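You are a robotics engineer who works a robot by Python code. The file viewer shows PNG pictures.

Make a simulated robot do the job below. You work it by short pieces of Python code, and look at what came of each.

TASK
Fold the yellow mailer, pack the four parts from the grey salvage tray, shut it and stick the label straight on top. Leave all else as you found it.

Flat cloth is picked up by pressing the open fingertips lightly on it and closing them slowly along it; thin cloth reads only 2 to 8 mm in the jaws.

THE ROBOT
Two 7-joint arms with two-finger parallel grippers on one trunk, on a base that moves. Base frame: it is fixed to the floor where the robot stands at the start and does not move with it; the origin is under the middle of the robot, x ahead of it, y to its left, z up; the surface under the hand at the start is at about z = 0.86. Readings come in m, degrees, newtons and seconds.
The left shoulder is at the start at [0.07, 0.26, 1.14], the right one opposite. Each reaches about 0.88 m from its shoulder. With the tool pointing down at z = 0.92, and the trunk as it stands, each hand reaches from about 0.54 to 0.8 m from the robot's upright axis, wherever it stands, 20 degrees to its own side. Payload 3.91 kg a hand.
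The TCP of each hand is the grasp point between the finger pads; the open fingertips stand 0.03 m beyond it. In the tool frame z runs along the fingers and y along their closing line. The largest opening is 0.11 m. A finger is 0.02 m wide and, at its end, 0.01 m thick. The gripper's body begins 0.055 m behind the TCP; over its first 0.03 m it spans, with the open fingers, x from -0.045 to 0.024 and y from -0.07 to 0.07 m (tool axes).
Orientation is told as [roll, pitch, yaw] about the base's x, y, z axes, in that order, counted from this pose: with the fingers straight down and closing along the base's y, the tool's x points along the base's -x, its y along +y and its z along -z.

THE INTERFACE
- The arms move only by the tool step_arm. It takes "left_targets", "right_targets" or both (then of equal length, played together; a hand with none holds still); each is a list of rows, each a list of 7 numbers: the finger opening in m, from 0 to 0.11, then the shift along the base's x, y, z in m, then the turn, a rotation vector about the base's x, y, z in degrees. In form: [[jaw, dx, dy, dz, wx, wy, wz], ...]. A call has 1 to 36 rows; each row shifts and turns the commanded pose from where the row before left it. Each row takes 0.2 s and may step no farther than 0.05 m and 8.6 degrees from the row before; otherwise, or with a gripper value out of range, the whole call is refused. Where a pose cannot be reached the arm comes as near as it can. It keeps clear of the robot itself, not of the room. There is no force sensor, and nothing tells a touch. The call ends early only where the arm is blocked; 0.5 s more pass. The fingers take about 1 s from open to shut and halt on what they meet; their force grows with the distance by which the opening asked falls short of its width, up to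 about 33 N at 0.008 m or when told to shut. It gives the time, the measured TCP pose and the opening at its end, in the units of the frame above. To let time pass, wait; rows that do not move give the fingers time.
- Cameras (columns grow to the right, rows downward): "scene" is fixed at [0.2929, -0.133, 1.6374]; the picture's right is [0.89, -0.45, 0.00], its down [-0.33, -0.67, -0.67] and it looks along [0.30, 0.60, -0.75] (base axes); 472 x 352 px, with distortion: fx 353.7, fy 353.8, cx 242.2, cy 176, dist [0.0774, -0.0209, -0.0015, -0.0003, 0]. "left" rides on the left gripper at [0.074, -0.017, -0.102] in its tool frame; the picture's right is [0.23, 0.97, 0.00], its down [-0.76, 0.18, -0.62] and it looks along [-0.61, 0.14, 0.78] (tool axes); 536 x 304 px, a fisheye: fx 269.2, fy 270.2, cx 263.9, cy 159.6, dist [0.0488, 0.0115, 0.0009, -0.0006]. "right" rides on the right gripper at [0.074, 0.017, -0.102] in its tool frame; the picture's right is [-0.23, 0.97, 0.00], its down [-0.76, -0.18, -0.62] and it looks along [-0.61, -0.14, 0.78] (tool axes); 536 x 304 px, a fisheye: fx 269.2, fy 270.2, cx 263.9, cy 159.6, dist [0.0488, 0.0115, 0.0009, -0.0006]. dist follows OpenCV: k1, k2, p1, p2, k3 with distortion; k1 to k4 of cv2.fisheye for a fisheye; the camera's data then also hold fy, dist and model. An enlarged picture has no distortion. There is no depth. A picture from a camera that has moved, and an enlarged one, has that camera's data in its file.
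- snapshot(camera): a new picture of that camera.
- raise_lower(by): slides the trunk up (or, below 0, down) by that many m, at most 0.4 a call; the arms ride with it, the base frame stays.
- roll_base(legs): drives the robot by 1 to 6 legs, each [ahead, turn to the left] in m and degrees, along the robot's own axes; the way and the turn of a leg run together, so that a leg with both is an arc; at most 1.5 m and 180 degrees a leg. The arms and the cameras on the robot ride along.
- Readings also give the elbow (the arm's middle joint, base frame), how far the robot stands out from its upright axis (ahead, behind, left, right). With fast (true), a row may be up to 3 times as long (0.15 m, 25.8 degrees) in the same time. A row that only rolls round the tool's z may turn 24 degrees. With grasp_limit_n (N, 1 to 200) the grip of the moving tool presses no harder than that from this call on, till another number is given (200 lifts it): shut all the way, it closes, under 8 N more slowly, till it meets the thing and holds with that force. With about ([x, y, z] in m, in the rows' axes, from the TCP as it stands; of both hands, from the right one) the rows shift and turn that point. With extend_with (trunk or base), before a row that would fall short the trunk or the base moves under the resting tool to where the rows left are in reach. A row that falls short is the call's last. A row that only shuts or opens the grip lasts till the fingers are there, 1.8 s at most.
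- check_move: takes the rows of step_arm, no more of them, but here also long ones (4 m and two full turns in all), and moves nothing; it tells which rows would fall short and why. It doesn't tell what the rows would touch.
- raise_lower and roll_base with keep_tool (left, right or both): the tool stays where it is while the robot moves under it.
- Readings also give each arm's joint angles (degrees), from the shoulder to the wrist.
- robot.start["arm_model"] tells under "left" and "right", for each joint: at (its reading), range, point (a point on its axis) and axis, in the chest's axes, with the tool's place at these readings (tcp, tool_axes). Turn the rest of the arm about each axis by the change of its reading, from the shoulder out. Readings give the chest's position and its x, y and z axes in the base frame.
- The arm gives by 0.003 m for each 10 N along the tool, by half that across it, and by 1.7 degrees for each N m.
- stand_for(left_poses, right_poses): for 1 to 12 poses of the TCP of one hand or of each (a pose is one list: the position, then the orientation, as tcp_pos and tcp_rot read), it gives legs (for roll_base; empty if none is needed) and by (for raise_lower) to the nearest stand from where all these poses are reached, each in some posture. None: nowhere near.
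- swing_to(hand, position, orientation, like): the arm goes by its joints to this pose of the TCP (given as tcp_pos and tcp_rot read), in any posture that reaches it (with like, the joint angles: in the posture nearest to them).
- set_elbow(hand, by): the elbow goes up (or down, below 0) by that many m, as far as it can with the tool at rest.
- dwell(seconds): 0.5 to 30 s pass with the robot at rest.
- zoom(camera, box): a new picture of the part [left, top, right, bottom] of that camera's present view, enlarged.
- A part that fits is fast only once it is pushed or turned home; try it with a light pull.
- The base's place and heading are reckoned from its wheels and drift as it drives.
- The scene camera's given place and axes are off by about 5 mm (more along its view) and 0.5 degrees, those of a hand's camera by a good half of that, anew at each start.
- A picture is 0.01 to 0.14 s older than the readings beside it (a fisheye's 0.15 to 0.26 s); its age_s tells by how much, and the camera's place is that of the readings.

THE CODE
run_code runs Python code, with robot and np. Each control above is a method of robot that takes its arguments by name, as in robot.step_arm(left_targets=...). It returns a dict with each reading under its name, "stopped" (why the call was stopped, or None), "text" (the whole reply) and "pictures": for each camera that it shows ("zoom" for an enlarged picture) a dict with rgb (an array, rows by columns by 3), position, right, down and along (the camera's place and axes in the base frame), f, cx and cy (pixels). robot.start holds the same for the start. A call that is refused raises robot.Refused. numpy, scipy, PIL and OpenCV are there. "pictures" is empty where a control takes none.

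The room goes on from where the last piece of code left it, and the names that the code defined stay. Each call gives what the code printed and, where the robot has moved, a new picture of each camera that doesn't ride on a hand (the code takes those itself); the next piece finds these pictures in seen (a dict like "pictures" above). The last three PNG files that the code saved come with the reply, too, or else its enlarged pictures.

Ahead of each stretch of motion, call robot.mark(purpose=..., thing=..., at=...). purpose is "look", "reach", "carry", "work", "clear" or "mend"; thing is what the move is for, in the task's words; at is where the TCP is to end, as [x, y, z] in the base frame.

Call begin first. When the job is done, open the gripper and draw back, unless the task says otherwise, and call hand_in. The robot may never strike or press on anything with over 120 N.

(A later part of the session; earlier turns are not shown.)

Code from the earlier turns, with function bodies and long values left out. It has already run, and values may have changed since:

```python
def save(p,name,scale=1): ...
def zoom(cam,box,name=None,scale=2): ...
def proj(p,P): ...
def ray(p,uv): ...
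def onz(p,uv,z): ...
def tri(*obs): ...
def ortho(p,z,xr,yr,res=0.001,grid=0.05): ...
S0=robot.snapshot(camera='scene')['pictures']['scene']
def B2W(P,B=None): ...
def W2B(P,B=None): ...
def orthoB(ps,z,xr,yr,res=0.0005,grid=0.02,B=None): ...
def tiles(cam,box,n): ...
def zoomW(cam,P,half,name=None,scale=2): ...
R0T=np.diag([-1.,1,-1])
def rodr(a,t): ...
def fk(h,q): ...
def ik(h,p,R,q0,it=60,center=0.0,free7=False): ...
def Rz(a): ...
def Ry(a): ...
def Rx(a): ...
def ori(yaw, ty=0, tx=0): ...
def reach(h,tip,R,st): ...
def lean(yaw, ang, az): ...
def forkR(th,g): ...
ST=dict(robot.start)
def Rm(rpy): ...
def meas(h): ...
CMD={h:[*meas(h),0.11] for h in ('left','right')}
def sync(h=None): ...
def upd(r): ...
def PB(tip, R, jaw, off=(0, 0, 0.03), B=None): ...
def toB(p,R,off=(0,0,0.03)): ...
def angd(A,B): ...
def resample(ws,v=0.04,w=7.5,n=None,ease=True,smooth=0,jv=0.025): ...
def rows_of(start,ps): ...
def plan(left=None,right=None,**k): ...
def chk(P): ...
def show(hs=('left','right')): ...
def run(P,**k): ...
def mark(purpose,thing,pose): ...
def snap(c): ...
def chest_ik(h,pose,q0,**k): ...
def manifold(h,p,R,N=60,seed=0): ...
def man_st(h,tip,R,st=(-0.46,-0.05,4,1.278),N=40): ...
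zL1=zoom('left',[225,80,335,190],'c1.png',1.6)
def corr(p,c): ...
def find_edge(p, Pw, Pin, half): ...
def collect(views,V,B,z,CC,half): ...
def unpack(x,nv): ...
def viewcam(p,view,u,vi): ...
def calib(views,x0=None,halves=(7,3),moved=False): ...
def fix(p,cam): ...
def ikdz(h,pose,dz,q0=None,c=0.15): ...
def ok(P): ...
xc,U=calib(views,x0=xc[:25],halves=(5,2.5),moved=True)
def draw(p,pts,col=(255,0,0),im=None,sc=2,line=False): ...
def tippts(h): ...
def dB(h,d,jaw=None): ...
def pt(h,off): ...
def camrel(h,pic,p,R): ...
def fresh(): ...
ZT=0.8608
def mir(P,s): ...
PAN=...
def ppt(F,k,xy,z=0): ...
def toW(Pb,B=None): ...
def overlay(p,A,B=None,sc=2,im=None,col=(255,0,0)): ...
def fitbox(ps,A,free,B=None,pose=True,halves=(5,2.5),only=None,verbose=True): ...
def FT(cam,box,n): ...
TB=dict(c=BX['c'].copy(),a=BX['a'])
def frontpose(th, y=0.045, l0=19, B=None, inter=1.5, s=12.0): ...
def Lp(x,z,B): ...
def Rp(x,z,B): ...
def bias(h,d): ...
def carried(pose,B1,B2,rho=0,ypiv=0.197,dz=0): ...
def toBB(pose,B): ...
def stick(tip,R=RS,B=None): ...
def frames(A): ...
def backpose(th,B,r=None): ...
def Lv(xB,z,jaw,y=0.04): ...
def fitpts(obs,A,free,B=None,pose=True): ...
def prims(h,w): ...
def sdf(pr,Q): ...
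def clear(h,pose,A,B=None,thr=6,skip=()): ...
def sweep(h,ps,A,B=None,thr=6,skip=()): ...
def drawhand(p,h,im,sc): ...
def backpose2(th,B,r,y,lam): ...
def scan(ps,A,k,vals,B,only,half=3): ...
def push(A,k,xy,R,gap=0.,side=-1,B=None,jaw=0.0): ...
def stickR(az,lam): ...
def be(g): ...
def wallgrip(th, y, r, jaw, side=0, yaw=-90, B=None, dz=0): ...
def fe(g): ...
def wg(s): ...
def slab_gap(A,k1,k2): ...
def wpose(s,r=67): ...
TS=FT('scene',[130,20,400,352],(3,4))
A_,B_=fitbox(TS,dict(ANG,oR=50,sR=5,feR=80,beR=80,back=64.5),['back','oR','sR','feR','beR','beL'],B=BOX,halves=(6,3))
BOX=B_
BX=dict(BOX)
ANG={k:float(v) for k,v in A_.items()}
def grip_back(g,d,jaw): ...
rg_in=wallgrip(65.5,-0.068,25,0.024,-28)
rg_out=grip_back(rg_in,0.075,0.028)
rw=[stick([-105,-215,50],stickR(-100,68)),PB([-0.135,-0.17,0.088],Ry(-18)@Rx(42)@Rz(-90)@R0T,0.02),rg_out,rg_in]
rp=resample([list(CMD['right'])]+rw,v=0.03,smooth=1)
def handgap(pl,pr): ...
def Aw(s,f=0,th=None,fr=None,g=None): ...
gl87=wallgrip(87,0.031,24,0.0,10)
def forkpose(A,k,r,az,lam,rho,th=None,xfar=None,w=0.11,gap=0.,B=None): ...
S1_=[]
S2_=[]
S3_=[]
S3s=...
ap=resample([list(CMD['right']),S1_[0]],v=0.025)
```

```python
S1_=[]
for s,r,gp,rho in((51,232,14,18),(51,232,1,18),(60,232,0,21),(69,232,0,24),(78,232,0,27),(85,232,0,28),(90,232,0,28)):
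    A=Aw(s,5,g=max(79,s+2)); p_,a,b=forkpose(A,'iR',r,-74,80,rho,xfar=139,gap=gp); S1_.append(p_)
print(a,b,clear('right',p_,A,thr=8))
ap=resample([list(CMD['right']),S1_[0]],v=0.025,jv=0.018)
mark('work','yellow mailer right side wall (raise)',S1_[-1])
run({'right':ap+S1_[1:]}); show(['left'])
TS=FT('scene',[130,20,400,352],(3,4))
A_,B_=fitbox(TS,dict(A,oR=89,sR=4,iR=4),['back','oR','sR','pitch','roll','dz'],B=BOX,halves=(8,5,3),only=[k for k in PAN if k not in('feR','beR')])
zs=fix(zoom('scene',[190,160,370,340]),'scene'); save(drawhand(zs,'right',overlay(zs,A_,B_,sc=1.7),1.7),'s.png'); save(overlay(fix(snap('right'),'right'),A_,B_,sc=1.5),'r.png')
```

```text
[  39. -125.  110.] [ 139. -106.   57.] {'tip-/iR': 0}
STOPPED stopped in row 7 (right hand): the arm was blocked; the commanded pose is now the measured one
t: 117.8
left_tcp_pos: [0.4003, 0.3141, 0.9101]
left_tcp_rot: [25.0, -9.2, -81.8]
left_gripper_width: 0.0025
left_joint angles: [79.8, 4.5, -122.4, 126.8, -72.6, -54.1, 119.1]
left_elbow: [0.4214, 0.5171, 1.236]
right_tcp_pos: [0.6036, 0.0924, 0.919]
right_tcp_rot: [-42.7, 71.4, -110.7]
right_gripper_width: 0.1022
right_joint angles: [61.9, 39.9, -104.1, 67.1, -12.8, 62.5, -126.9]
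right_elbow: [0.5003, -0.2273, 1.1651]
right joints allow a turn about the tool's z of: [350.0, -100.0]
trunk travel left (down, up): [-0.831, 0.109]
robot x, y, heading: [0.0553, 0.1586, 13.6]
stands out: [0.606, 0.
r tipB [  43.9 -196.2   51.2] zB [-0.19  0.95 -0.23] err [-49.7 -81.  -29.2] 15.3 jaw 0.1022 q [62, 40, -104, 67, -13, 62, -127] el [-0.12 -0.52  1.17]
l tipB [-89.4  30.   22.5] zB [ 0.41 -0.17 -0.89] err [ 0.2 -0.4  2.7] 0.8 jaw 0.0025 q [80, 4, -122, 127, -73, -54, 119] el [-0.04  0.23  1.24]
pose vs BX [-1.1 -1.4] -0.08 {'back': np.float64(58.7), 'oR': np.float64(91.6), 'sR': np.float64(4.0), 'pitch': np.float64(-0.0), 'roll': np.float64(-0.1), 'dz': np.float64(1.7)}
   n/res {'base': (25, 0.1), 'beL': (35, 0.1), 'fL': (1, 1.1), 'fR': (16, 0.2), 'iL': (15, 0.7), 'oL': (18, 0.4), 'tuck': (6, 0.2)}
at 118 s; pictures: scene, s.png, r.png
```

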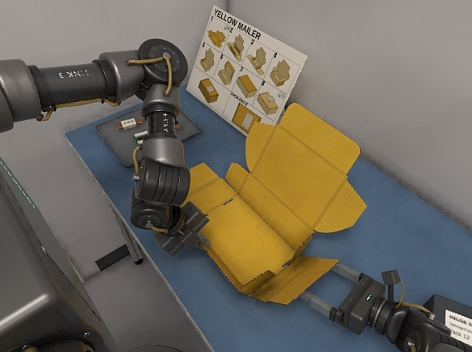

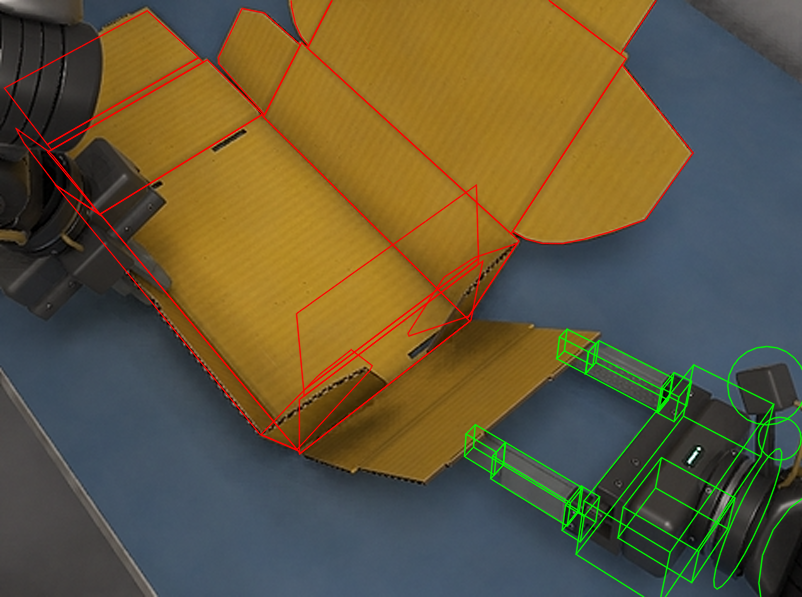

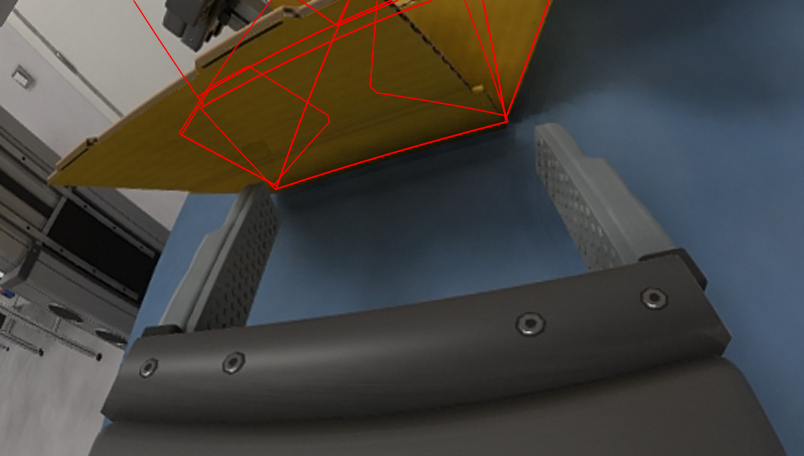

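```python
gLcmd=list(CMD['left']); sync(); CMD['right'][2]=ST['right_gripper_width']
zd=fix(zoom('scene',[400,280,472,352]),'scene'); save(zd,'c1.png',2)
# the earlier left-hand view of the dispenser, in the present frame
zo=viewcam(zL1,('left',None,0),dict(cam=U['cam'],odo=U['odo'],dv=np.zeros((1,6))),0)
def t2(a,b): X,e=tri((zd,(np.array(a)+.5)/2-.5),(zo,(np.array(b)+.5)/1.6-.5)); return ((W2B(X,TB)-[0,0,ZT])*1e3).round(),e
print('label far-left',t2((565,292),(558,536))); print('top far-left',t2((462,143),(695,538))); print('top near-left',t2((425,640),(275,465))); print('foot far-left',t2((331,275),(728,262)))
def oz(b,z): return ((W2B(onz(zo,(np.array(b)+.5)/1.6-.5,ZT+z/1e3),TB)-[0,0,ZT])*1e3).round()
print('feet',oz((330,157),0),oz((728,262),0),oz((218,280),0))
for b in ((558,536),(457,567),(78,487),(127,442),(510,586),(187,518)): print(b,oz(b,80))
```

```text
label far-left (array([ 196., -419.,   74.]), [0.0004, 0.0004])
top far-left (array([ 210., -388.,   71.]), [0.0003, 0.0003])
top near-left (array([ 114., -439.,   75.]), [0.0, 0.0])
foot far-left (array([ 209., -388.,   -1.]), [0.0006, 0.0006])
feet [ 112. -436.    0.] [ 207. -387.    0.] [ 171. -543.    0.]
(558, 536) [ 169. -397.   80.]
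(457, 567) [ 203. -460.   80.]
(78, 487) [ 109. -509.   80.]
(127, 442) [  74. -446.   80.]
(510, 586) [ 228. -461.   80.]
(187, 518) [ 143. -505.   80.]
at 118 s; pictures: c1.png
```

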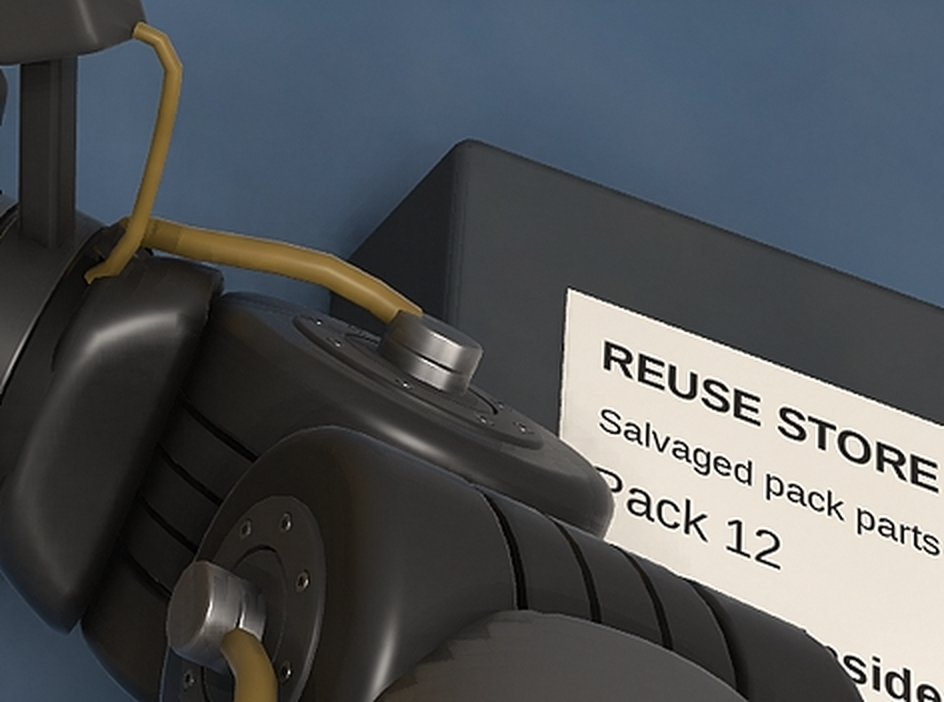

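```python
def quad(a,b,c,step=8):
    a,b,c=map(lambda v:np.array(v,float),(a,b,c)); n1=int(np.linalg.norm(b-a)/step)+2; n2=int(np.linalg.norm(c-a)/step)+2
    return np.array([a+(b-a)*u+(c-a)*v for u in np.linspace(0,1,n1) for v in np.linspace(0,1,n2)])
S0f=fix(S0,'scene')
def sz(uv,z=0): return (W2B(onz(S0f,uv,ZT+z/1e3),TB)-[0,0,ZT])*1e3
trayc=[sz(u,12) for u in((96.5,125),(127.5,166),(201,131))]; print(np.round(trayc))
cardR=sz((264,149)); cardL=sz((186,89)); o_,d_=ray(S0f,(307.5,55.5)); o_=W2B(o_,TB); d_=Rz(-TB['a'])@d_; cardT=(o_+d_*(cardR[1]/1e3-o_[1])/d_[1]-[0,0,ZT])*1e3; print(cardR.round(),cardL.round(),cardT.round())
ENV={'disp':np.vstack([quad((112,-436,z),(209,-387,z),(168,-545,z)) for z in(20,45,75)]),'label':quad((196,-419,75),(88,-470,75),(228,-485,75)),
 'tray':quad(*[trayc[i]+[0,0,12] for i in(1,0,2)],step=12),'card':quad(cardR,cardL,cardT,step=15)}
ENV={k:toW(v/1e3,TB) for k,v in ENV.items()}
def envsweep(h,ps,thr=15):
    q=np.array(ST[h+'_joint angles'],float)
    for i,p in enumerate(ps):
        q,e,pts=chest_ik(h,p,q,it=25); out={}
        for k,E in ENV.items():
            Q=(E-p[0])@p[1]*1e3
            for pr_ in prims(h,p[2]):
                d=sdf(pr_,Q).min()
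                if d<thr: out[pr_[0]+'/'+k]=round(float(d))
            for nm,cen,r in(('j5',pts[4],62),('fore',(pts[4]+pts[3])/2,50),('elbow',pts[3],70)):
                d=np.linalg.norm(E-cen,axis=1).min()*1e3-r
                if d<thr: out[nm+'/'+k]=round(float(d))
        if (pts[4][2]-ZT)*1e3-62<thr: out['j5/table']=round((pts[4][2]-ZT)*1e3-62)
        if W2B(pts[3],TB)[1]>0.6: out['elbow_y']=W2B(pts[3],TB)[1].round(2)
        if out: print('  env',i,out)
envsweep('right',[CMD['right']],30)
S1_=[]
for s,r,gp,rho,lam,az in((51,226,12,15,62,-82),(51,226,1,16,62,-81),(60,228,0,20,63,-79),(69,230,0,24,65,-77),(78,232,0,27,67,-75),(85,232,0,29,69,-74),(90,232,0,30,70,-74)):
    A=Aw(s,5,g=max(79,s+2)); p_,a,b=forkpose(A,'iR',r,az,lam,rho,xfar=139,gap=gp); S1_.append(p_); print(s,a,b,clear('right',p_,A,thr=7))
c=CMD['right']; w1=[c[0]+Rz(BX['a'])@np.array([-0.008,-0.004,0.002]),Rz(BX['a'])@lean(-82,68,-82)@Rz(14),0.11]
ap=resample([list(c),w1,S1_[0]],v=0.02,w=5); sweep('right',ap,ANG,thr=6); envsweep('right',ap+S1_,25)
```

```text
[[-102.  617.   12.]
 [-107.  387.   12.]
 [ 151.  385.   12.]]
[267. 203.   0.] [247. 628.   0.] [405. 203. 270.]
  env 0 {'j6/disp': -23, 'j6/label': -9}
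51 [  27. -205.   69.] [ 139. -204.   43.] {}
51 [  27. -196.   75.] [ 139. -193.   47.] {'tip-/iR': 2}
60 [  30. -183.   89.] [ 139. -180.   53.] {'tip-/iR': 1}
69 [  32. -168.   99.] [ 139. -163.   57.] {'tip-/iR': 0}
78 [  35. -150.  107.] [ 139. -144.   59.] {'tip-/iR': 0}
85 [  37. -136.  109.] [ 139. -128.   57.] {'tip-/iR': 0}
90 [  38. -126.  110.] [ 139. -118.   56.] {'tip-/iR': 1}
  env 0 {'j6/disp': -16, 'j6/label': -3}
  env 1 {'j6/disp': 0, 'j6/label': 10}
  env 2 {'j6/disp': 11, 'j6/label': 20}
  env 3 {'j6/disp': 16, 'j6/label': 25}
  env 4 {'j6/disp': 23}
at 118 s; pictures: none, as the robot has not moved
```

```python
S1_=[]
for s,r,gp,rho,lam,az in((51,226,10,15,60,-82),(51,226,1,16,60,-80),(60,228,0,20,62,-77),(69,230,0,24,64,-74),(78,232,0,27,67,-71),(85,232,0,29,69,-69),(90,232,0,30,70,-68)):
    A=Aw(s,5,g=max(79,s+2)); p_,a,b=forkpose(A,'iR',r,az,lam,rho,xfar=139,gap=gp); S1_.append(p_)
print(a,b,clear('right',p_,A,thr=8))
w1=[c[0]+Rz(BX['a'])@np.array([-0.008,-0.003,0.003]),Rz(BX['a'])@lean(-82,67,-82)@Rz(14),0.11]
ap=resample([list(c),w1,S1_[0]],v=0.02,w=5); sweep('right',ap,ANG,thr=6); envsweep('right',ap+S1_,18)
mark('mend','yellow mailer right side wall (raise)',S1_[-1])
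run({'right':ap+S1_[1:]}); show(['left'])
TS=FT('scene',[130,20,400,352],(3,4))
A_,B_=fitbox(TS,dict(A,oR=89,sR=4,iR=4),['back','oR','sR','pitch','roll','dz'],B=BOX,halves=(8,5,3),only=[k for k in PAN if k not in('feR','beR')])
zs=fix(zoom('scene',[190,160,370,340]),'scene'); save(drawhand(zs,'right',overlay(zs,A_,B_,sc=1.7),1.7),'s.png'); save(overlay(fix(snap('right'),'right'),A_,B_,sc=1.5),'r.png')
zoom('scene',[400,280,472,352],'c1.png',1.2)
```

```text
[  39. -127.  110.] [ 139. -108.   56.] {'tip-/iR': 0, 'body/fR': -3}
  env 0 {'j6/disp': -15, 'j6/label': -2}
  env 1 {'j6/disp': 1, 'j6/label': 11}
  env 2 {'j6/disp': 15}
r tipB [  91.  -119.2   82.1] zB [-0.35  0.87 -0.34] err [-0.3 -2.   0.1] 0.1 jaw 0.1101 q [72, 23, -109, 52, -26, 68, -114] el [-0.05 -0.42  1.2 ]
l tipB [-88.5  30.5  22.5] zB [ 0.42 -0.17 -0.89] err [0.8 0.4 0. ] 0.4 jaw 0.0025 q [80, 4, -123, 127, -73, -54, 120] el [-0.04  0.23  1.24]
pose vs BX [0.1 0.5] 0.42 {'back': np.float64(60.2), 'oR': np.float64(88.8), 'sR': np.float64(1.2), 'pitch': np.float64(-0.2), 'roll': np.float64(-0.1), 'dz': np.float64(1.7)}
   n/res {'base': (19, 0.0), 'beL': (36, 0.0), 'fL': (1, 1.0), 'fR': (16, 0.4), 'front': (1, 0.2), 'iL': (14, 0.7), 'iR': (9, 0.2), 'oL': (19, 0.4), 'oR': (12, 0.2), 'tuck': (5, 0.2)}
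at 121 s; pictures: scene, s.png, r.png, c1.png
```

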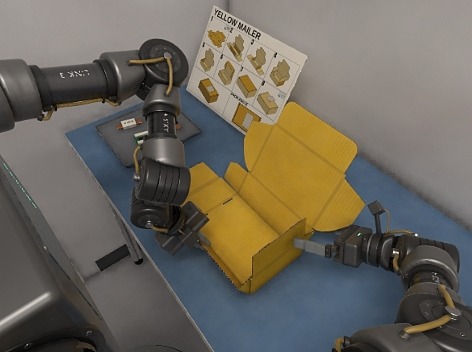

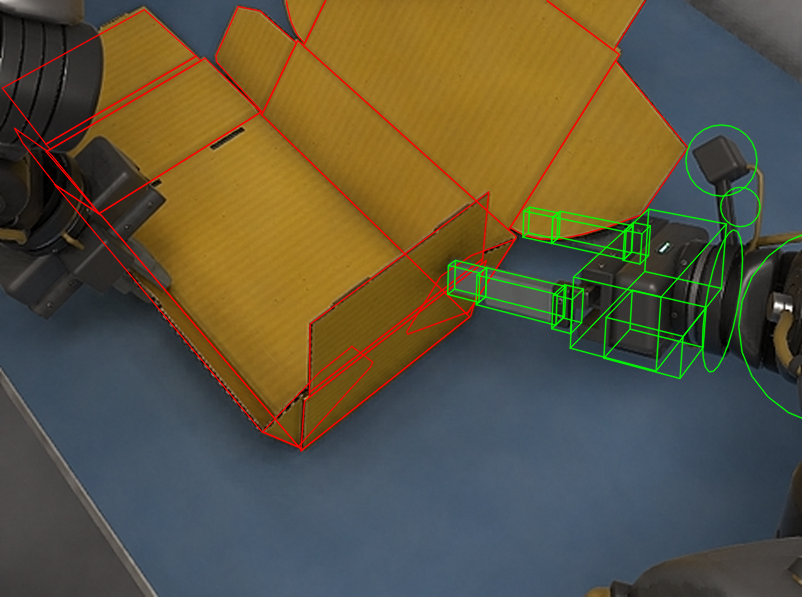

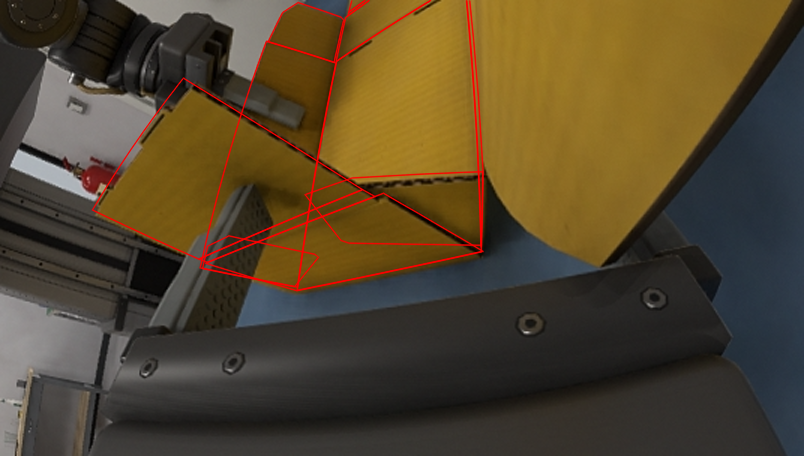

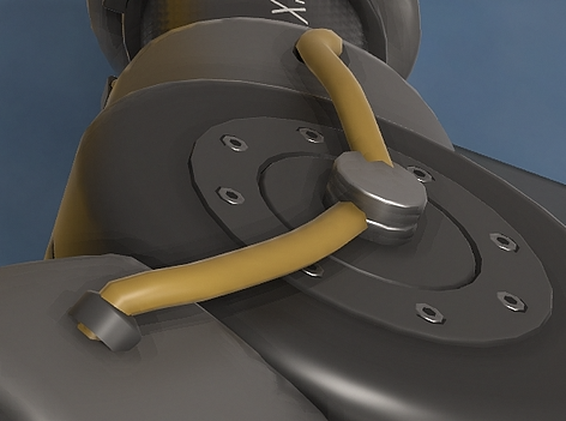

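```python
BOX=B_; BX=dict(BOX); bias('right',[0,-1.3,0])
def about_front(pose,d,dz=0):
    t,R=toBB(pose,BOX); H=np.array([-0.0803,0,0.00115]); return PB(Ry(d)@(t-H)+H+[0,0,dz],Ry(d)@R,pose[2],B=BOX)
gL0=[CMD['left'][0],CMD['left'][1],0.0]; tz=toBB(gL0,BOX)[1][:,2]; th0=np.degrees(np.arctan2(-tz[2],tz[0])); print('front wall by the hand',th0)
S2_=[];L2_=[]
for th,az,lam in ((60,-68,71),(64,-68,72),(69,-69,73),(74,-69,74),(79,-70,75),(83,-70,76),(86,-70,76),(87.5,-70,76)):
    fr=np.interp(th,[60,87.5],[th0+2,87.5]); A=Aw(90,4,th,fr,90); p_,a,b=forkpose(A,'iR',232,az,lam,30,th=th); S2_.append(p_); L2_.append(about_front(gL0,fr-th0,-0.004)); print('th',th,a,b,clear('right',p_,A,thr=3))
envsweep('right',S2_,15)
P={'right':S2_,'left':L2_}
mark('work','yellow mailer back and front walls (upright)',S2_[-1])
if ok(P):
    run(P)
    TS=FT('scene',[130,20,400,352],(3,4))
    A_,B_=fitbox(TS,Aw(90,3,85,87,90),['back','lid','front','oR','sR','pitch','roll','dz'],B=BOX,halves=(10,6,3),only=[k for k in PAN if k not in('feR','beR')])
    zs=fix(zoom('scene',[170,110,380,340]),'scene'); save(overlay(zs,A_,B_,sc=1.9),'s.png'); save(overlay(fix(snap('right'),'right'),A_,B_,sc=1.5),'r.png')
```

```text
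front wall by the hand 65.38883250420517
th 60 [  15. -128.  110.] [ 114. -108.   56.] {'tip+/back': 0, 'tip+/lid': 1, 'tip-/iR': 0, 'tip+/fR': 1, 'fin+/fR': -1, 'body/fR': 2}
th 64 [   9. -128.  110.] [ 108. -107.   55.] {'tip+/back': 0, 'tip+/lid': 2, 'tip+/beR': 3, 'tip-/iR': 0, 'tip+/fR': 2, 'fin+/fR': 2}
th 69 [   3. -127.  110.] [ 102. -107.   55.] {'tip+/back': 0, 'tip+/beR': 2, 'tip-/iR': 1}
th 74 [  -1. -127.  110.] [  98. -106.   55.] {'tip+/back': 1, 'tip+/beR': 3, 'tip-/iR': 0}
th 79 [  -5. -127.  110.] [  94. -107.   54.] {'tip+/back': 0, 'tip+/beR': 3, 'tip-/iR': 0}
th 83 [  -8. -127.  110.] [  91. -106.   54.] {'tip+/back': 0, 'tip-/iR': 1}
th 86 [ -10. -127.  110.] [  88. -106.   54.] {'tip+/back': 0, 'tip-/iR': 0}
th 87.5 [ -11. -127.  110.] [  87. -106.   54.] {'tip+/back': 0, 'tip-/iR': 0}
r tipB [  41.5 -116.7   81.2] zB [-0.33  0.91 -0.24] err [ 1.4 -0.8  0.2] 0.3 jaw 0.1101 q [66, 31, -102, 66, -24, 62, -114] el [-0.08 -0.46  1.18]
l tipB [-81.2  31.7  23.9] zB [ 0.05 -0.18 -0.98] err [-0.8  1.6  3.7] 0.4 jaw 0.0028 q [81, 15, -112, 116, -61, -22, 94] el [-0.04  0.3   1.25]
pose vs BX [-1.2 -1.4] 0.01 {'back': np.float64(88.2), 'lid': np.float64(-0.7), 'front': np.float64(86.4), 'oR': np.float64(90.4), 'sR': np.float64(5.1), 'pitch': np.float64(0.9), 'roll': np.float64(-0.2), 'dz': np.float64(5.4)}
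   n/res {'base': (8, 0.3), 'beL': (34, 0.2), 'fL': (23, 0.4), 'fR': (17, 0.7), 'feL': (4, 0.1), 'front': (9, 0.1), 'iL': (22, 0.7), 'iR': (9, 0.1), 'oL': (19, 0.4), 'oR': (18, 0.1), 'tuck': (20, 0.3)}
at 123 s; pictures: scene, s.png, r.png
```

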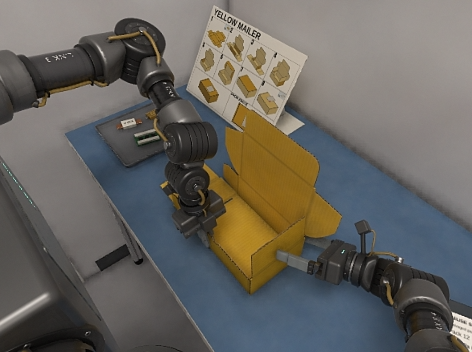

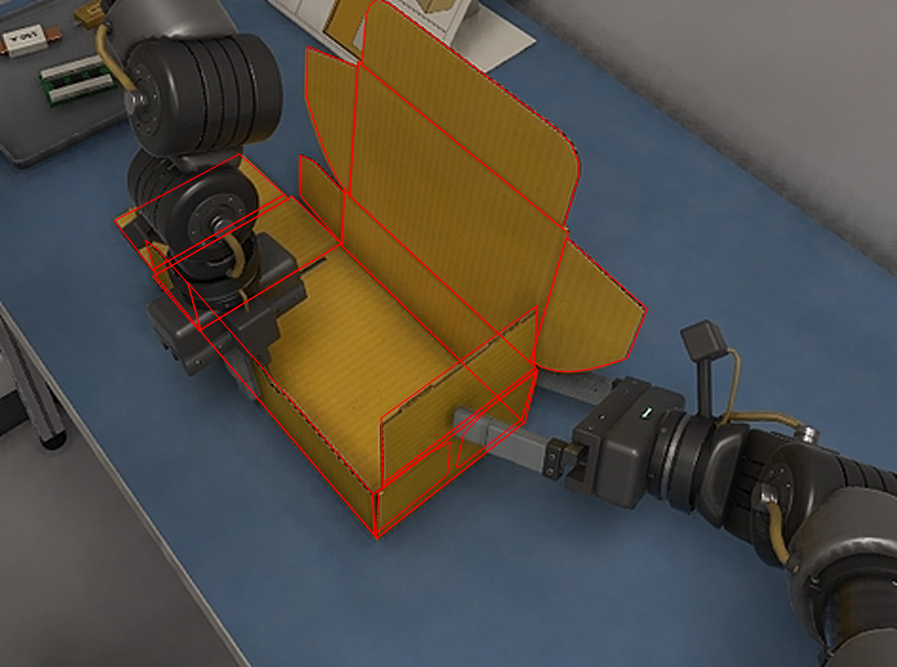

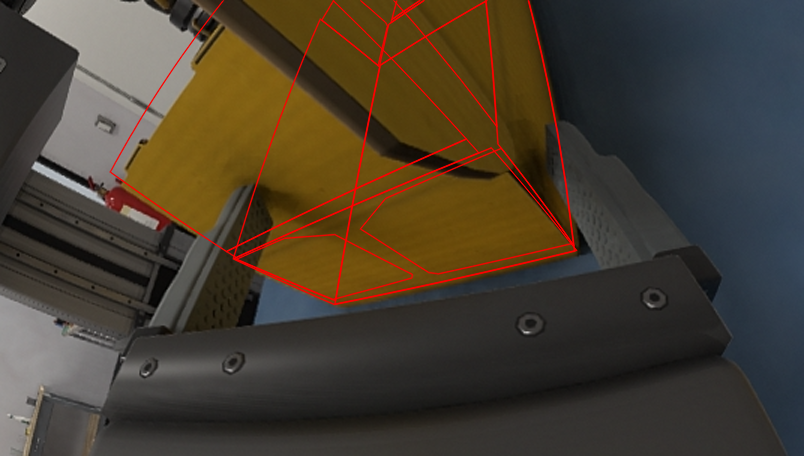

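```python
TRx=FT('right',[0,0,450,270],(3,2))
A_,B_=fitbox(TS+TRx,dict(A_,dz=1,pitch=0,roll=0),['back','lid','front','oR','sR','fR'],B=BOX,halves=(6,3),only=[k for k in PAN if k not in('feR','beR')])
save(overlay(fix(zoom('right',[130,40,400,260]),'right'),A_,B_,sc=1.6),'r.png')
BOX=B_; BX=dict(BOX); ANG={k:float(v) for k,v in A_.items()}; ANG['dz']=0
S3_=[]; S3s=((8,242,-72,77,32),(17,251,-75,79,35),(30,255,-79,81,35),(44,255,-83,83,33),(58,255,-87,84,29),(72,255,-90,84,24),(84,255,-90,83,19),(95,255,-90,79,15))
for f,r,az,lam,rho in S3s:
    A=Aw(90.5,f,87,87,90); p_,a,b=forkpose(A,'iR',r,az,lam,rho,th=86.5); S3_.append(p_); print('f',f,a,b,clear('right',p_,A,thr=2))
envsweep('right',S3_,15); print((toBB(S3_[0],BOX)[0]-toBB(CMD['right'],BOX)[0])*1e3,[round(angd(a[1],b[1]),1) for a,b in zip([CMD['right']]+S3_,S3_)])
```

```text
pose vs BX [-0.1  0.8] -0.09 {'back': np.float64(87.1), 'lid': np.float64(-0.8), 'front': np.float64(87.5), 'oR': np.float64(87.9), 'sR': np.float64(7.5), 'fR': np.float64(-13.1)}
   n/res {'base': (10, 0.2), 'beL': (36, 0.2), 'fL': (23, 1.4), 'fR': (17, 0.4), 'feL': (4, 0.2), 'iL': (21, 0.7), 'iR': (15, 0.1), 'oL': (22, 0.3), 'oR': (37, 0.3), 'tuck': (17, 0.1)}
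f 8 [  -8. -122.  120.] [  89. -105.   61.] {'tip+/back': 2, 'tip-/iR': 1}
f 17 [  -5. -112.  127.] [ 90. -99.  63.] {'tip+/back': 1, 'tip-/iR': 0}
f 30 [  -5. -102.  128.] [ 90. -94.  63.] {'tip+/back': 1, 'tip-/iR': 1}
f 44 [ -7. -93. 124.] [ 90. -89.  62.] {'tip+/back': 1, 'tip-/iR': 1}
f 58 [-12. -85. 118.] [ 89. -85.  63.] {'tip+/back': 1, 'fin+/back': 2, 'tip-/iR': 0}
f 72 [-16. -78. 110.] [ 89. -83.  63.] {'tip+/back': 1, 'fin+/back': 0, 'fin+/beR': 0, 'tip-/iR': 1}
f 84 [-21. -73. 101.] [ 88. -77.  63.] {'tip+/back': 1, 'fin+/back': 1, 'fin+/beR': 1, 'tip-/iR': 1}
f 95 [-24. -70.  91.] [ 87. -76.  62.] {'tip+/back': 1, 'fin+/back': 1, 'fin+/beR': 1, 'tip-/iR': 0, 'fin+/fR': 1}
[1.97617036 3.88505218 8.08490839] [np.float64(3.4), np.float64(5.1), np.float64(4.5), np.float64(4.7), np.float64(5.4), np.float64(5.6), np.float64(5.1), np.float64(5.7)]
at 123 s; pictures: r.png
```

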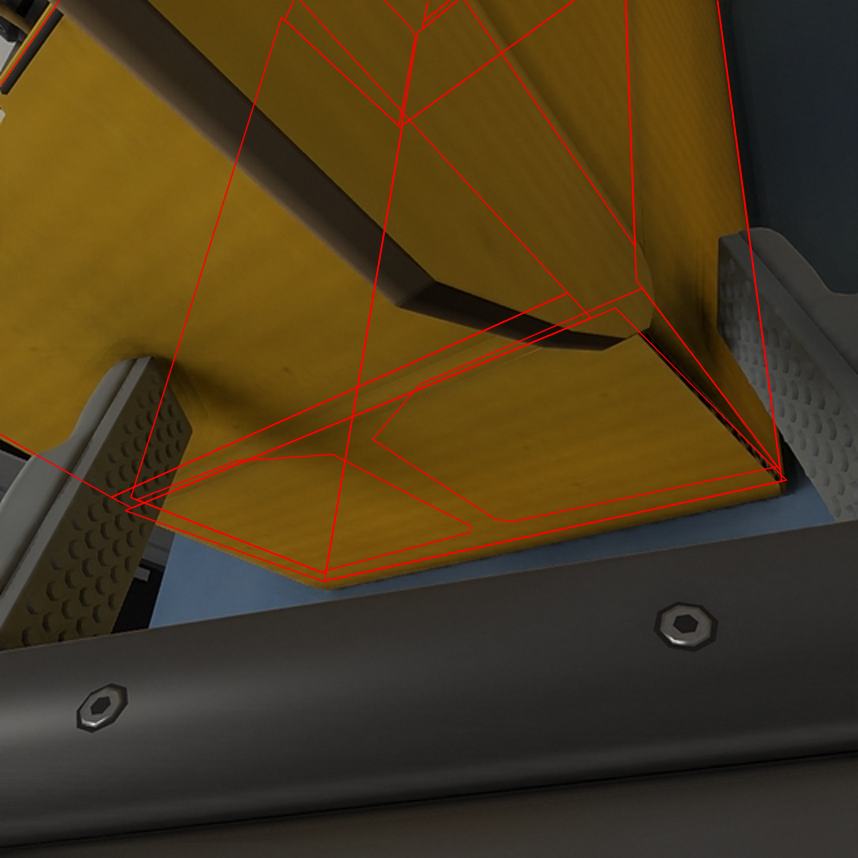

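```python
import time
print(PAN); print(ANG); print(BX)
for p in S3_:
    t,R=toBB(p,BX); print((t*1e3).round(), R[:,2].round(2), R[:,1].round(2), p[2])
show()
ps={c:snap(c) for c in ('scene','left','right')}
for c in ps: save(ps[c],c+'.png',2)
```

```text
{'base': (None, None, None, [(-80.3, -123.5), (80, -123.5), (80, 123.5), (-80.3, 123.5)], []), 'front': ('base', (-80.3, 0), (0, 1, 0), [(-80.3, -120.8), (-80.3, 120.8), (-156.8, 120.8), (-156.8, 14), (-156.8, -14), (-156.8, -120.8)], [2, 4]), 'back': ('base', (80, 0), (0, -1, 0), [(80, -120.8), (156.3, -120.8), (156.3, 120.8), (80, 120.8)], []), 'lid': ('back', (156.3, 0), (0, -1, 0), [(156.3, -113.3), (309.8, -113.3), (309.8, 113.3), (156.3, 113.3)], []), 'tuck': ('lid', (309.8, 0), (0, -1, 0), [(309.8, -108.5), (358, -108.5), (370, -105), (379, -97), (382.4, -85), (382.4, 85), (379, 97), (370, 105), (358, 108.5), (309.8, 108.5)], [0, 4, 8]), 'feL': ('front', (0, 120.8), (1, 0, 0), [(-82.6, 120.8), (-82.6, 193), (-86, 196.6), (-138.9, 196.6), (-151.4, 171.5), (-154.9, 120.8)], [0, 2, 3, 4]), 'beL': ('back', (0, 120.8), (1, 0, 0), [(82.3, 120.8), (82.3, 193), (86, 196.6), (138.2, 196.6), (150.8, 171.3), (154, 120.8)], [0, 2, 3, 4]), 'oL': ('base', (0, 123.5), (1, 0, 0), [(-81, 123.5), (-81, 201.5), (81, 201.5), (81, 123.5)], [0, 2]), 'sL': ('oL', (0, 201.5), (1, 0, 0), [(-77.2, 201.5), (-77, 208.3), (76.3, 208.3), (76.5, 201.5)], []), 'iL': ('sL', (0, 208.3), (1, 0, 0), [(-77, 208.3), (-74.1, 283.4), (-60, 283.4), (-24, 283.4), (24, 283.4), (60, 283.4), (73.5, 283.4), (76.3, 208.3)], [0, 1, 3, 5, 6]), 'fL': ('lid', (0, 113.3), (1, 0, 0), [(158.5, 113.3), (160, 124), (165, 135), (174, 146), (186, 156), (203, 168), (224, 181.1), (281.4, 181.1), (304.8, 113.3)], [5, 6, 7]), 'feR': ('front', (0, -120.8), (-1, 0, 0), [(-82.6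, -120.8), (-82.6, -193), (-86, -196.6), (-138.9, -196.6), (-151.4, -171.5), (-154.9, -120.8)], [0, 2, 3, 4]), 'beR': ('back', (0, -120.8), (-1, 0, 0), [(82.3, -120.8), (82.3, -193), (86, -196.6), (138.2, -196.6), (150.8, -171.3), (154, -120.8)], [0, 2, 3, 4]), 'oR': ('base', (0, -123.5), (-1, 0, 0), [(-81, -123.5), (-81, -201.5), (81, -201.5), (81, -123.5)], [0, 2]), 'sR': ('oR', (0, -201.5), (-1, 0, 0), [(-77.2, -201.5), (-77, -208.3), (76.3, -208.3), (76.5, -201.5)], []), 'iR': ('sR', (0, -208.3), (-1, 0, 0), [(-77, -208.3), (-74.1, -283.4), (-60, -283.4), (-24, -283.4), (24, -283.4), (60, -283.4), (73.5, -283.4), (76.3, -208.3)], [0, 1, 3, 5, 6]), 'fR': ('lid', (0, -113.3), (-1, 0, 0), [(158.5, -113.3), (160, -124), (165, -135), (174, -146), (186, -156), (203, -168), (224, -181.1), (281.4, -181.1), (304.8, -113.3)], [5, 6, 7])}
{'front': 87.45838625788447, 'back': 87.06090372762556, 'lid': -0.843864067544428, 'tuck': -1.0299475113599201, 'fL': -1.4598806630646832, 'fR': -13.10705237362295, 'beR': 90.0, 'beL': -5.337714031066968, 'pitch': 0.0, 'roll': 0.0, 'dz': 0, 'feR': 90.0, 'feL': 0.9542659186480413, 'oR': 87.87833706414308, 'sR': 7.537821278431933, 'iR': 1.5}
{'c': array([0.50685146, 0.30262744]), 'a': np.float64(12.648999180308081)}
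[  42. -113.   89.] [-0.3   0.93 -0.22] [ 0.84  0.15 -0.52] 0.11
[  44. -105.   94.] [-0.25  0.95 -0.19] [ 0.82  0.11 -0.56] 0.11
[ 45. -97.  94.] [-0.19  0.97 -0.16] [ 0.82  0.07 -0.57] 0.11
[ 43. -91.  92.] [-0.12  0.99 -0.12] [ 0.84  0.04 -0.54] 0.11
[ 41. -85.  89.] [-0.05  0.99 -0.1 ] [ 0.88 -0.   -0.48] 0.11
[ 38. -80.  85.] [-0.    0.99 -0.1 ] [ 0.91 -0.04 -0.4 ] 0.11
[ 36. -75.  81.] [-0.    0.99 -0.12] [ 0.95 -0.04 -0.32] 0.11
[ 34. -73.  76.] [-0.    0.98 -0.19] [ 0.97 -0.05 -0.25] 0.11
l tipB [-81.1  30.8  23.9] zB [ 0.05 -0.18 -0.98] err [-0.8  1.6  3.7] 0.4 jaw 0.0028 q [81, 15, -112, 116, -61, -22, 94] el [-0.04  0.3   1.25]
r tipB [  41.8 -117.4   81.2] zB [-0.33  0.91 -0.24] err [ 1.4 -0.8  0.2] 0.3 jaw 0.1101 q [66, 31, -102, 66, -24, 62, -114] el [-0.08 -0.46  1.18]
at 123 s; pictures: scene.png, left.png, right.png
```

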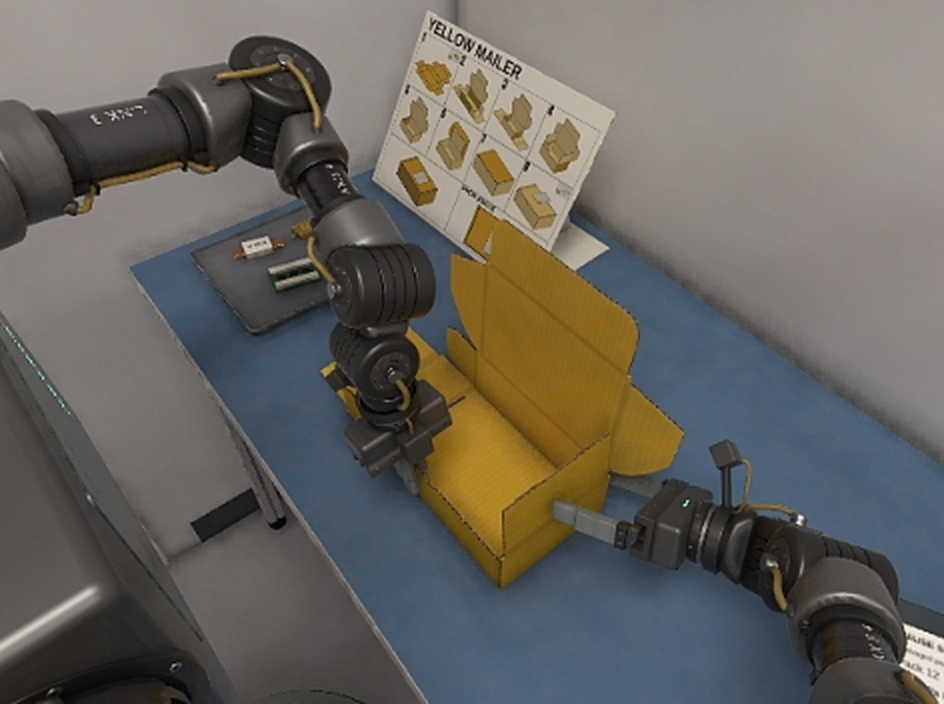

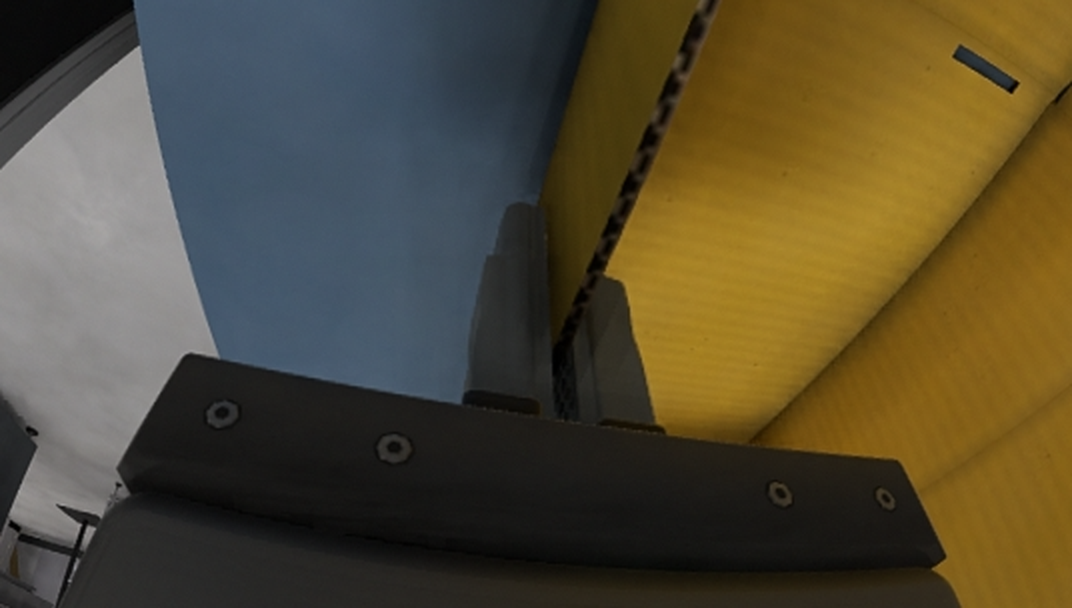

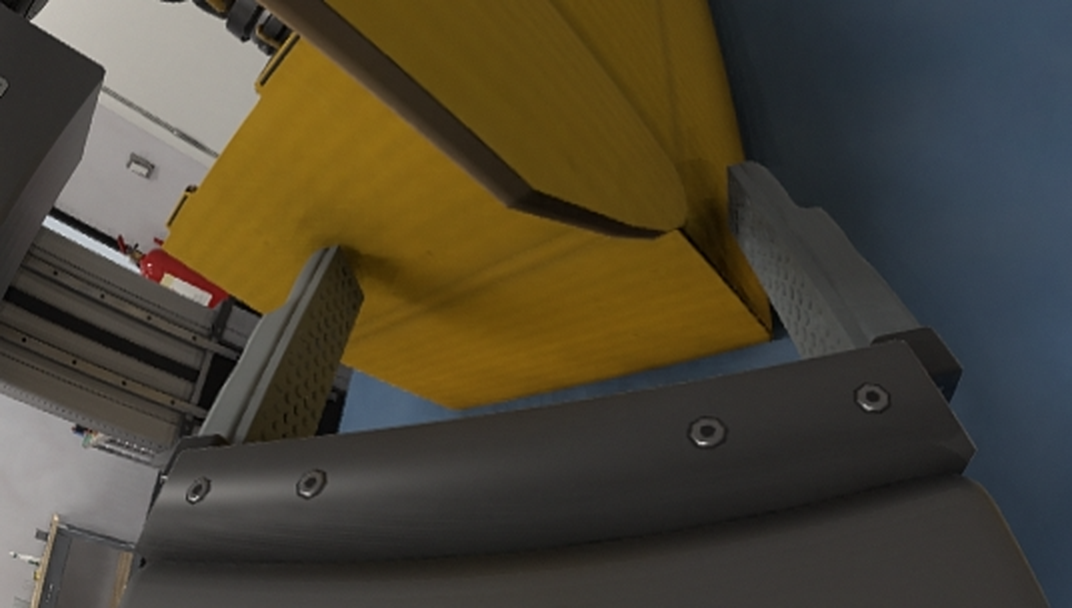

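```python
mark('work','right inner wall of the yellow mailer',S3_[-1])
run({'right':S3_[:4]})
ps={c:snap(c) for c in ('right',)}
z=zoom('scene',[220,190,350,300],'z.png',2)
save(ps['right'],'right.png',2)
```

```text
r tipB [ 43.9 -91.3  93.2] zB [-0.13  0.98 -0.12] err [ 0.7 -0.4  1.4] 0.6 jaw 0.1101 q [55, 36, -87, 76, -18, 49, -104] el [-0.12 -0.49  1.13]
at 125 s; pictures: scene, z.png, right.png
```

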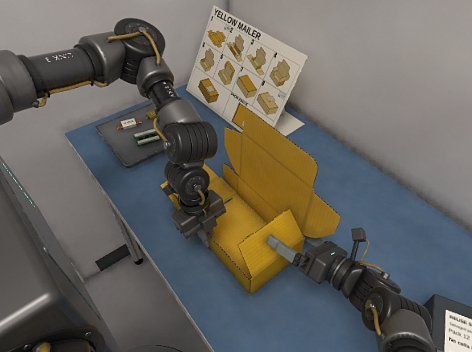

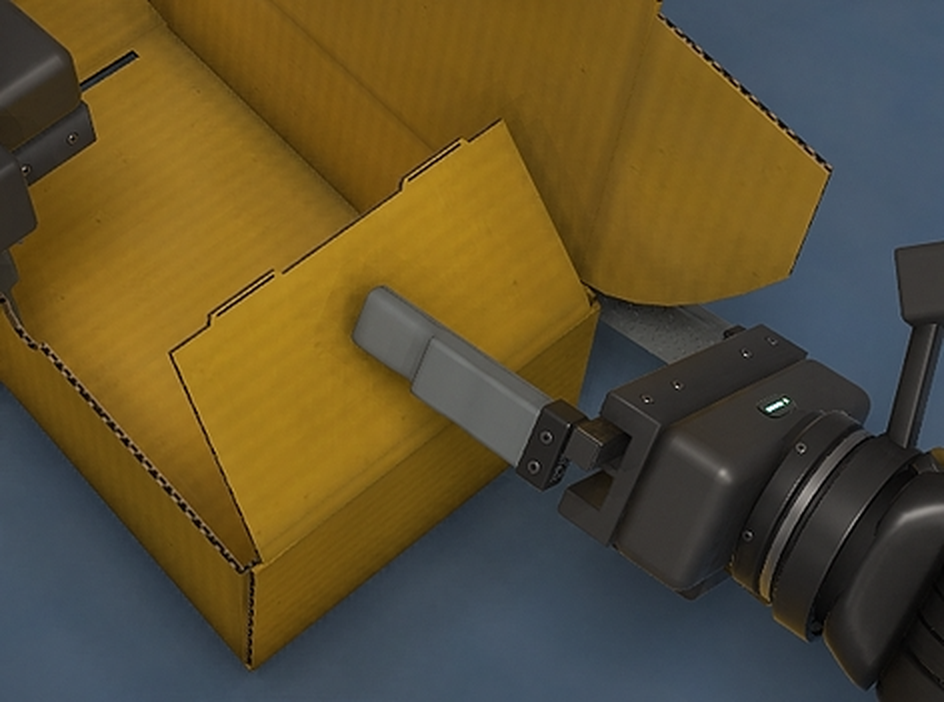

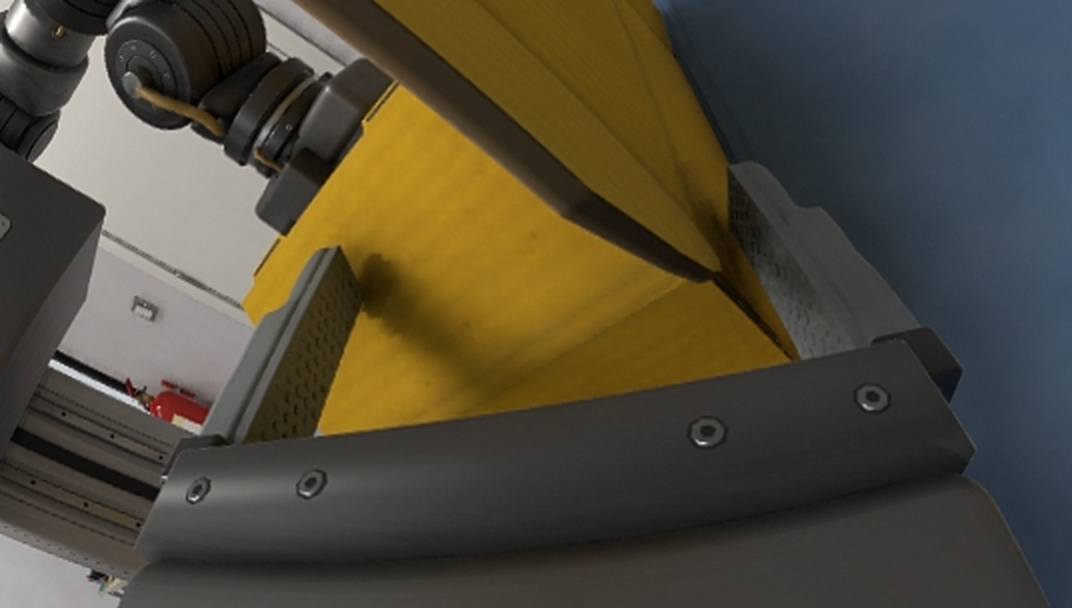

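```python
zs=fix(z,'scene')
obs=[(zs,2,'iR',(-74.1,-283.4),(170,352)),(zs,2,'iR',(73.5,-283.4),(501,120)),(zs,2,'oR',(-81,-201.5),(254,571)),(zs,2,'oR',(81,-201.5),(600,306)),(zs,2,'oR',(-81,-123.5),(251,668)),(zs,2,'fR',(224,-181.1),(790,275)),(zs,2,'fR',(281.4,-181.1),(830,170))]
A1,B1=fitpts(obs,dict(ANG,sR=30,iR=25),['oR','sR','iR','back'],B=BX,pose=False)
A1,B1=fitpts(obs,dict(ANG,sR=30,iR=25),['oR','iR','back'],B=BX,pose=True)
im=overlay(zs,A1,B1,2); drawhand(zs,'right',im,2); save(im,'o.png')
```

```text
pts: pose vs BX [0. 0.] 0.0 {'oR': 89.2, 'sR': 37.1, 'iR': 2.6, 'back': 87.8} [0.9 0.3 1.6 0.7 2.8 1.  1. ]
pts: pose vs BX [ 1. -0.] 0.31 {'oR': 89.0, 'iR': 11.9, 'back': 88.4} [0.2 0.7 0.6 0.8 1.1 0.3 0.4]
at 125 s; pictures: o.png
```

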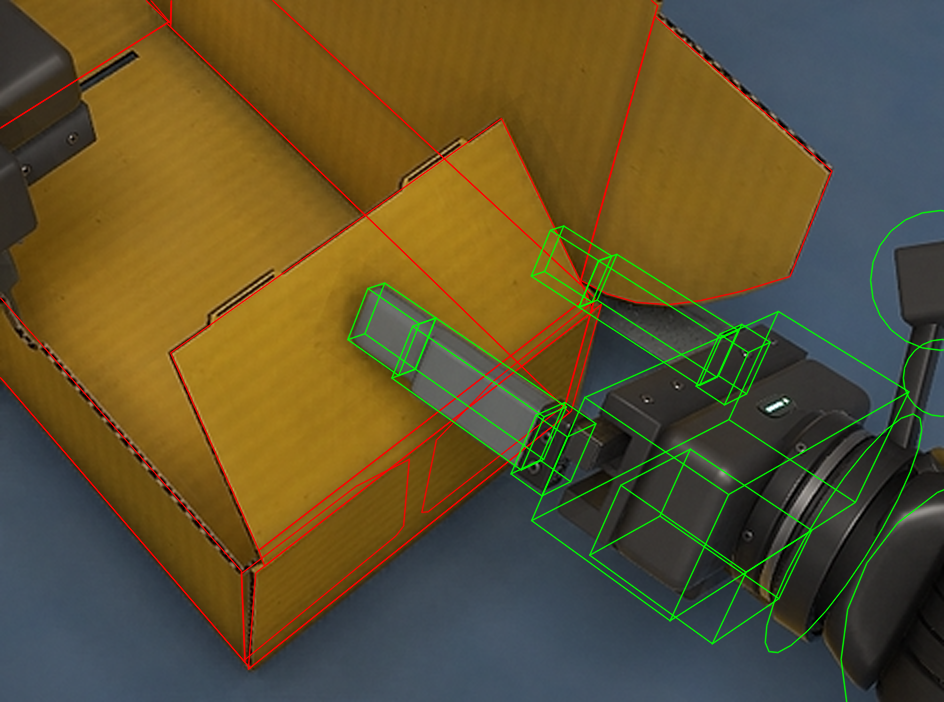

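```python
run({'right':S3_[4:]})
ps={c:snap(c) for c in ('right',)}
z=zoom('scene',[220,190,350,300],'z.png',2)
save(ps['right'],'right.png',2); show()
```

```text
r tipB [ 34.  -72.   76.3] zB [-0.    0.98 -0.19] err [-0.1  1.1  0.3] 0.5 jaw 0.11 q [52, 37, -89, 85, -11, 34, -118] el [-0.14 -0.5   1.13]
l tipB [-81.1  30.7  23.8] zB [ 0.05 -0.18 -0.98] err [-0.8  1.5  3.6] 0.5 jaw 0.0028 q [81, 16, -112, 116, -61, -22, 94] el [-0.04  0.3   1.25]
r tipB [ 34.  -72.   76.3] zB [-0.    0.98 -0.19] err [-0.1  1.1  0.3] 0.5 jaw 0.11 q [52, 37, -89, 85, -11, 34, -118] el [-0.14 -0.5   1.13]
at 126 s; pictures: scene, z.png, right.png
```

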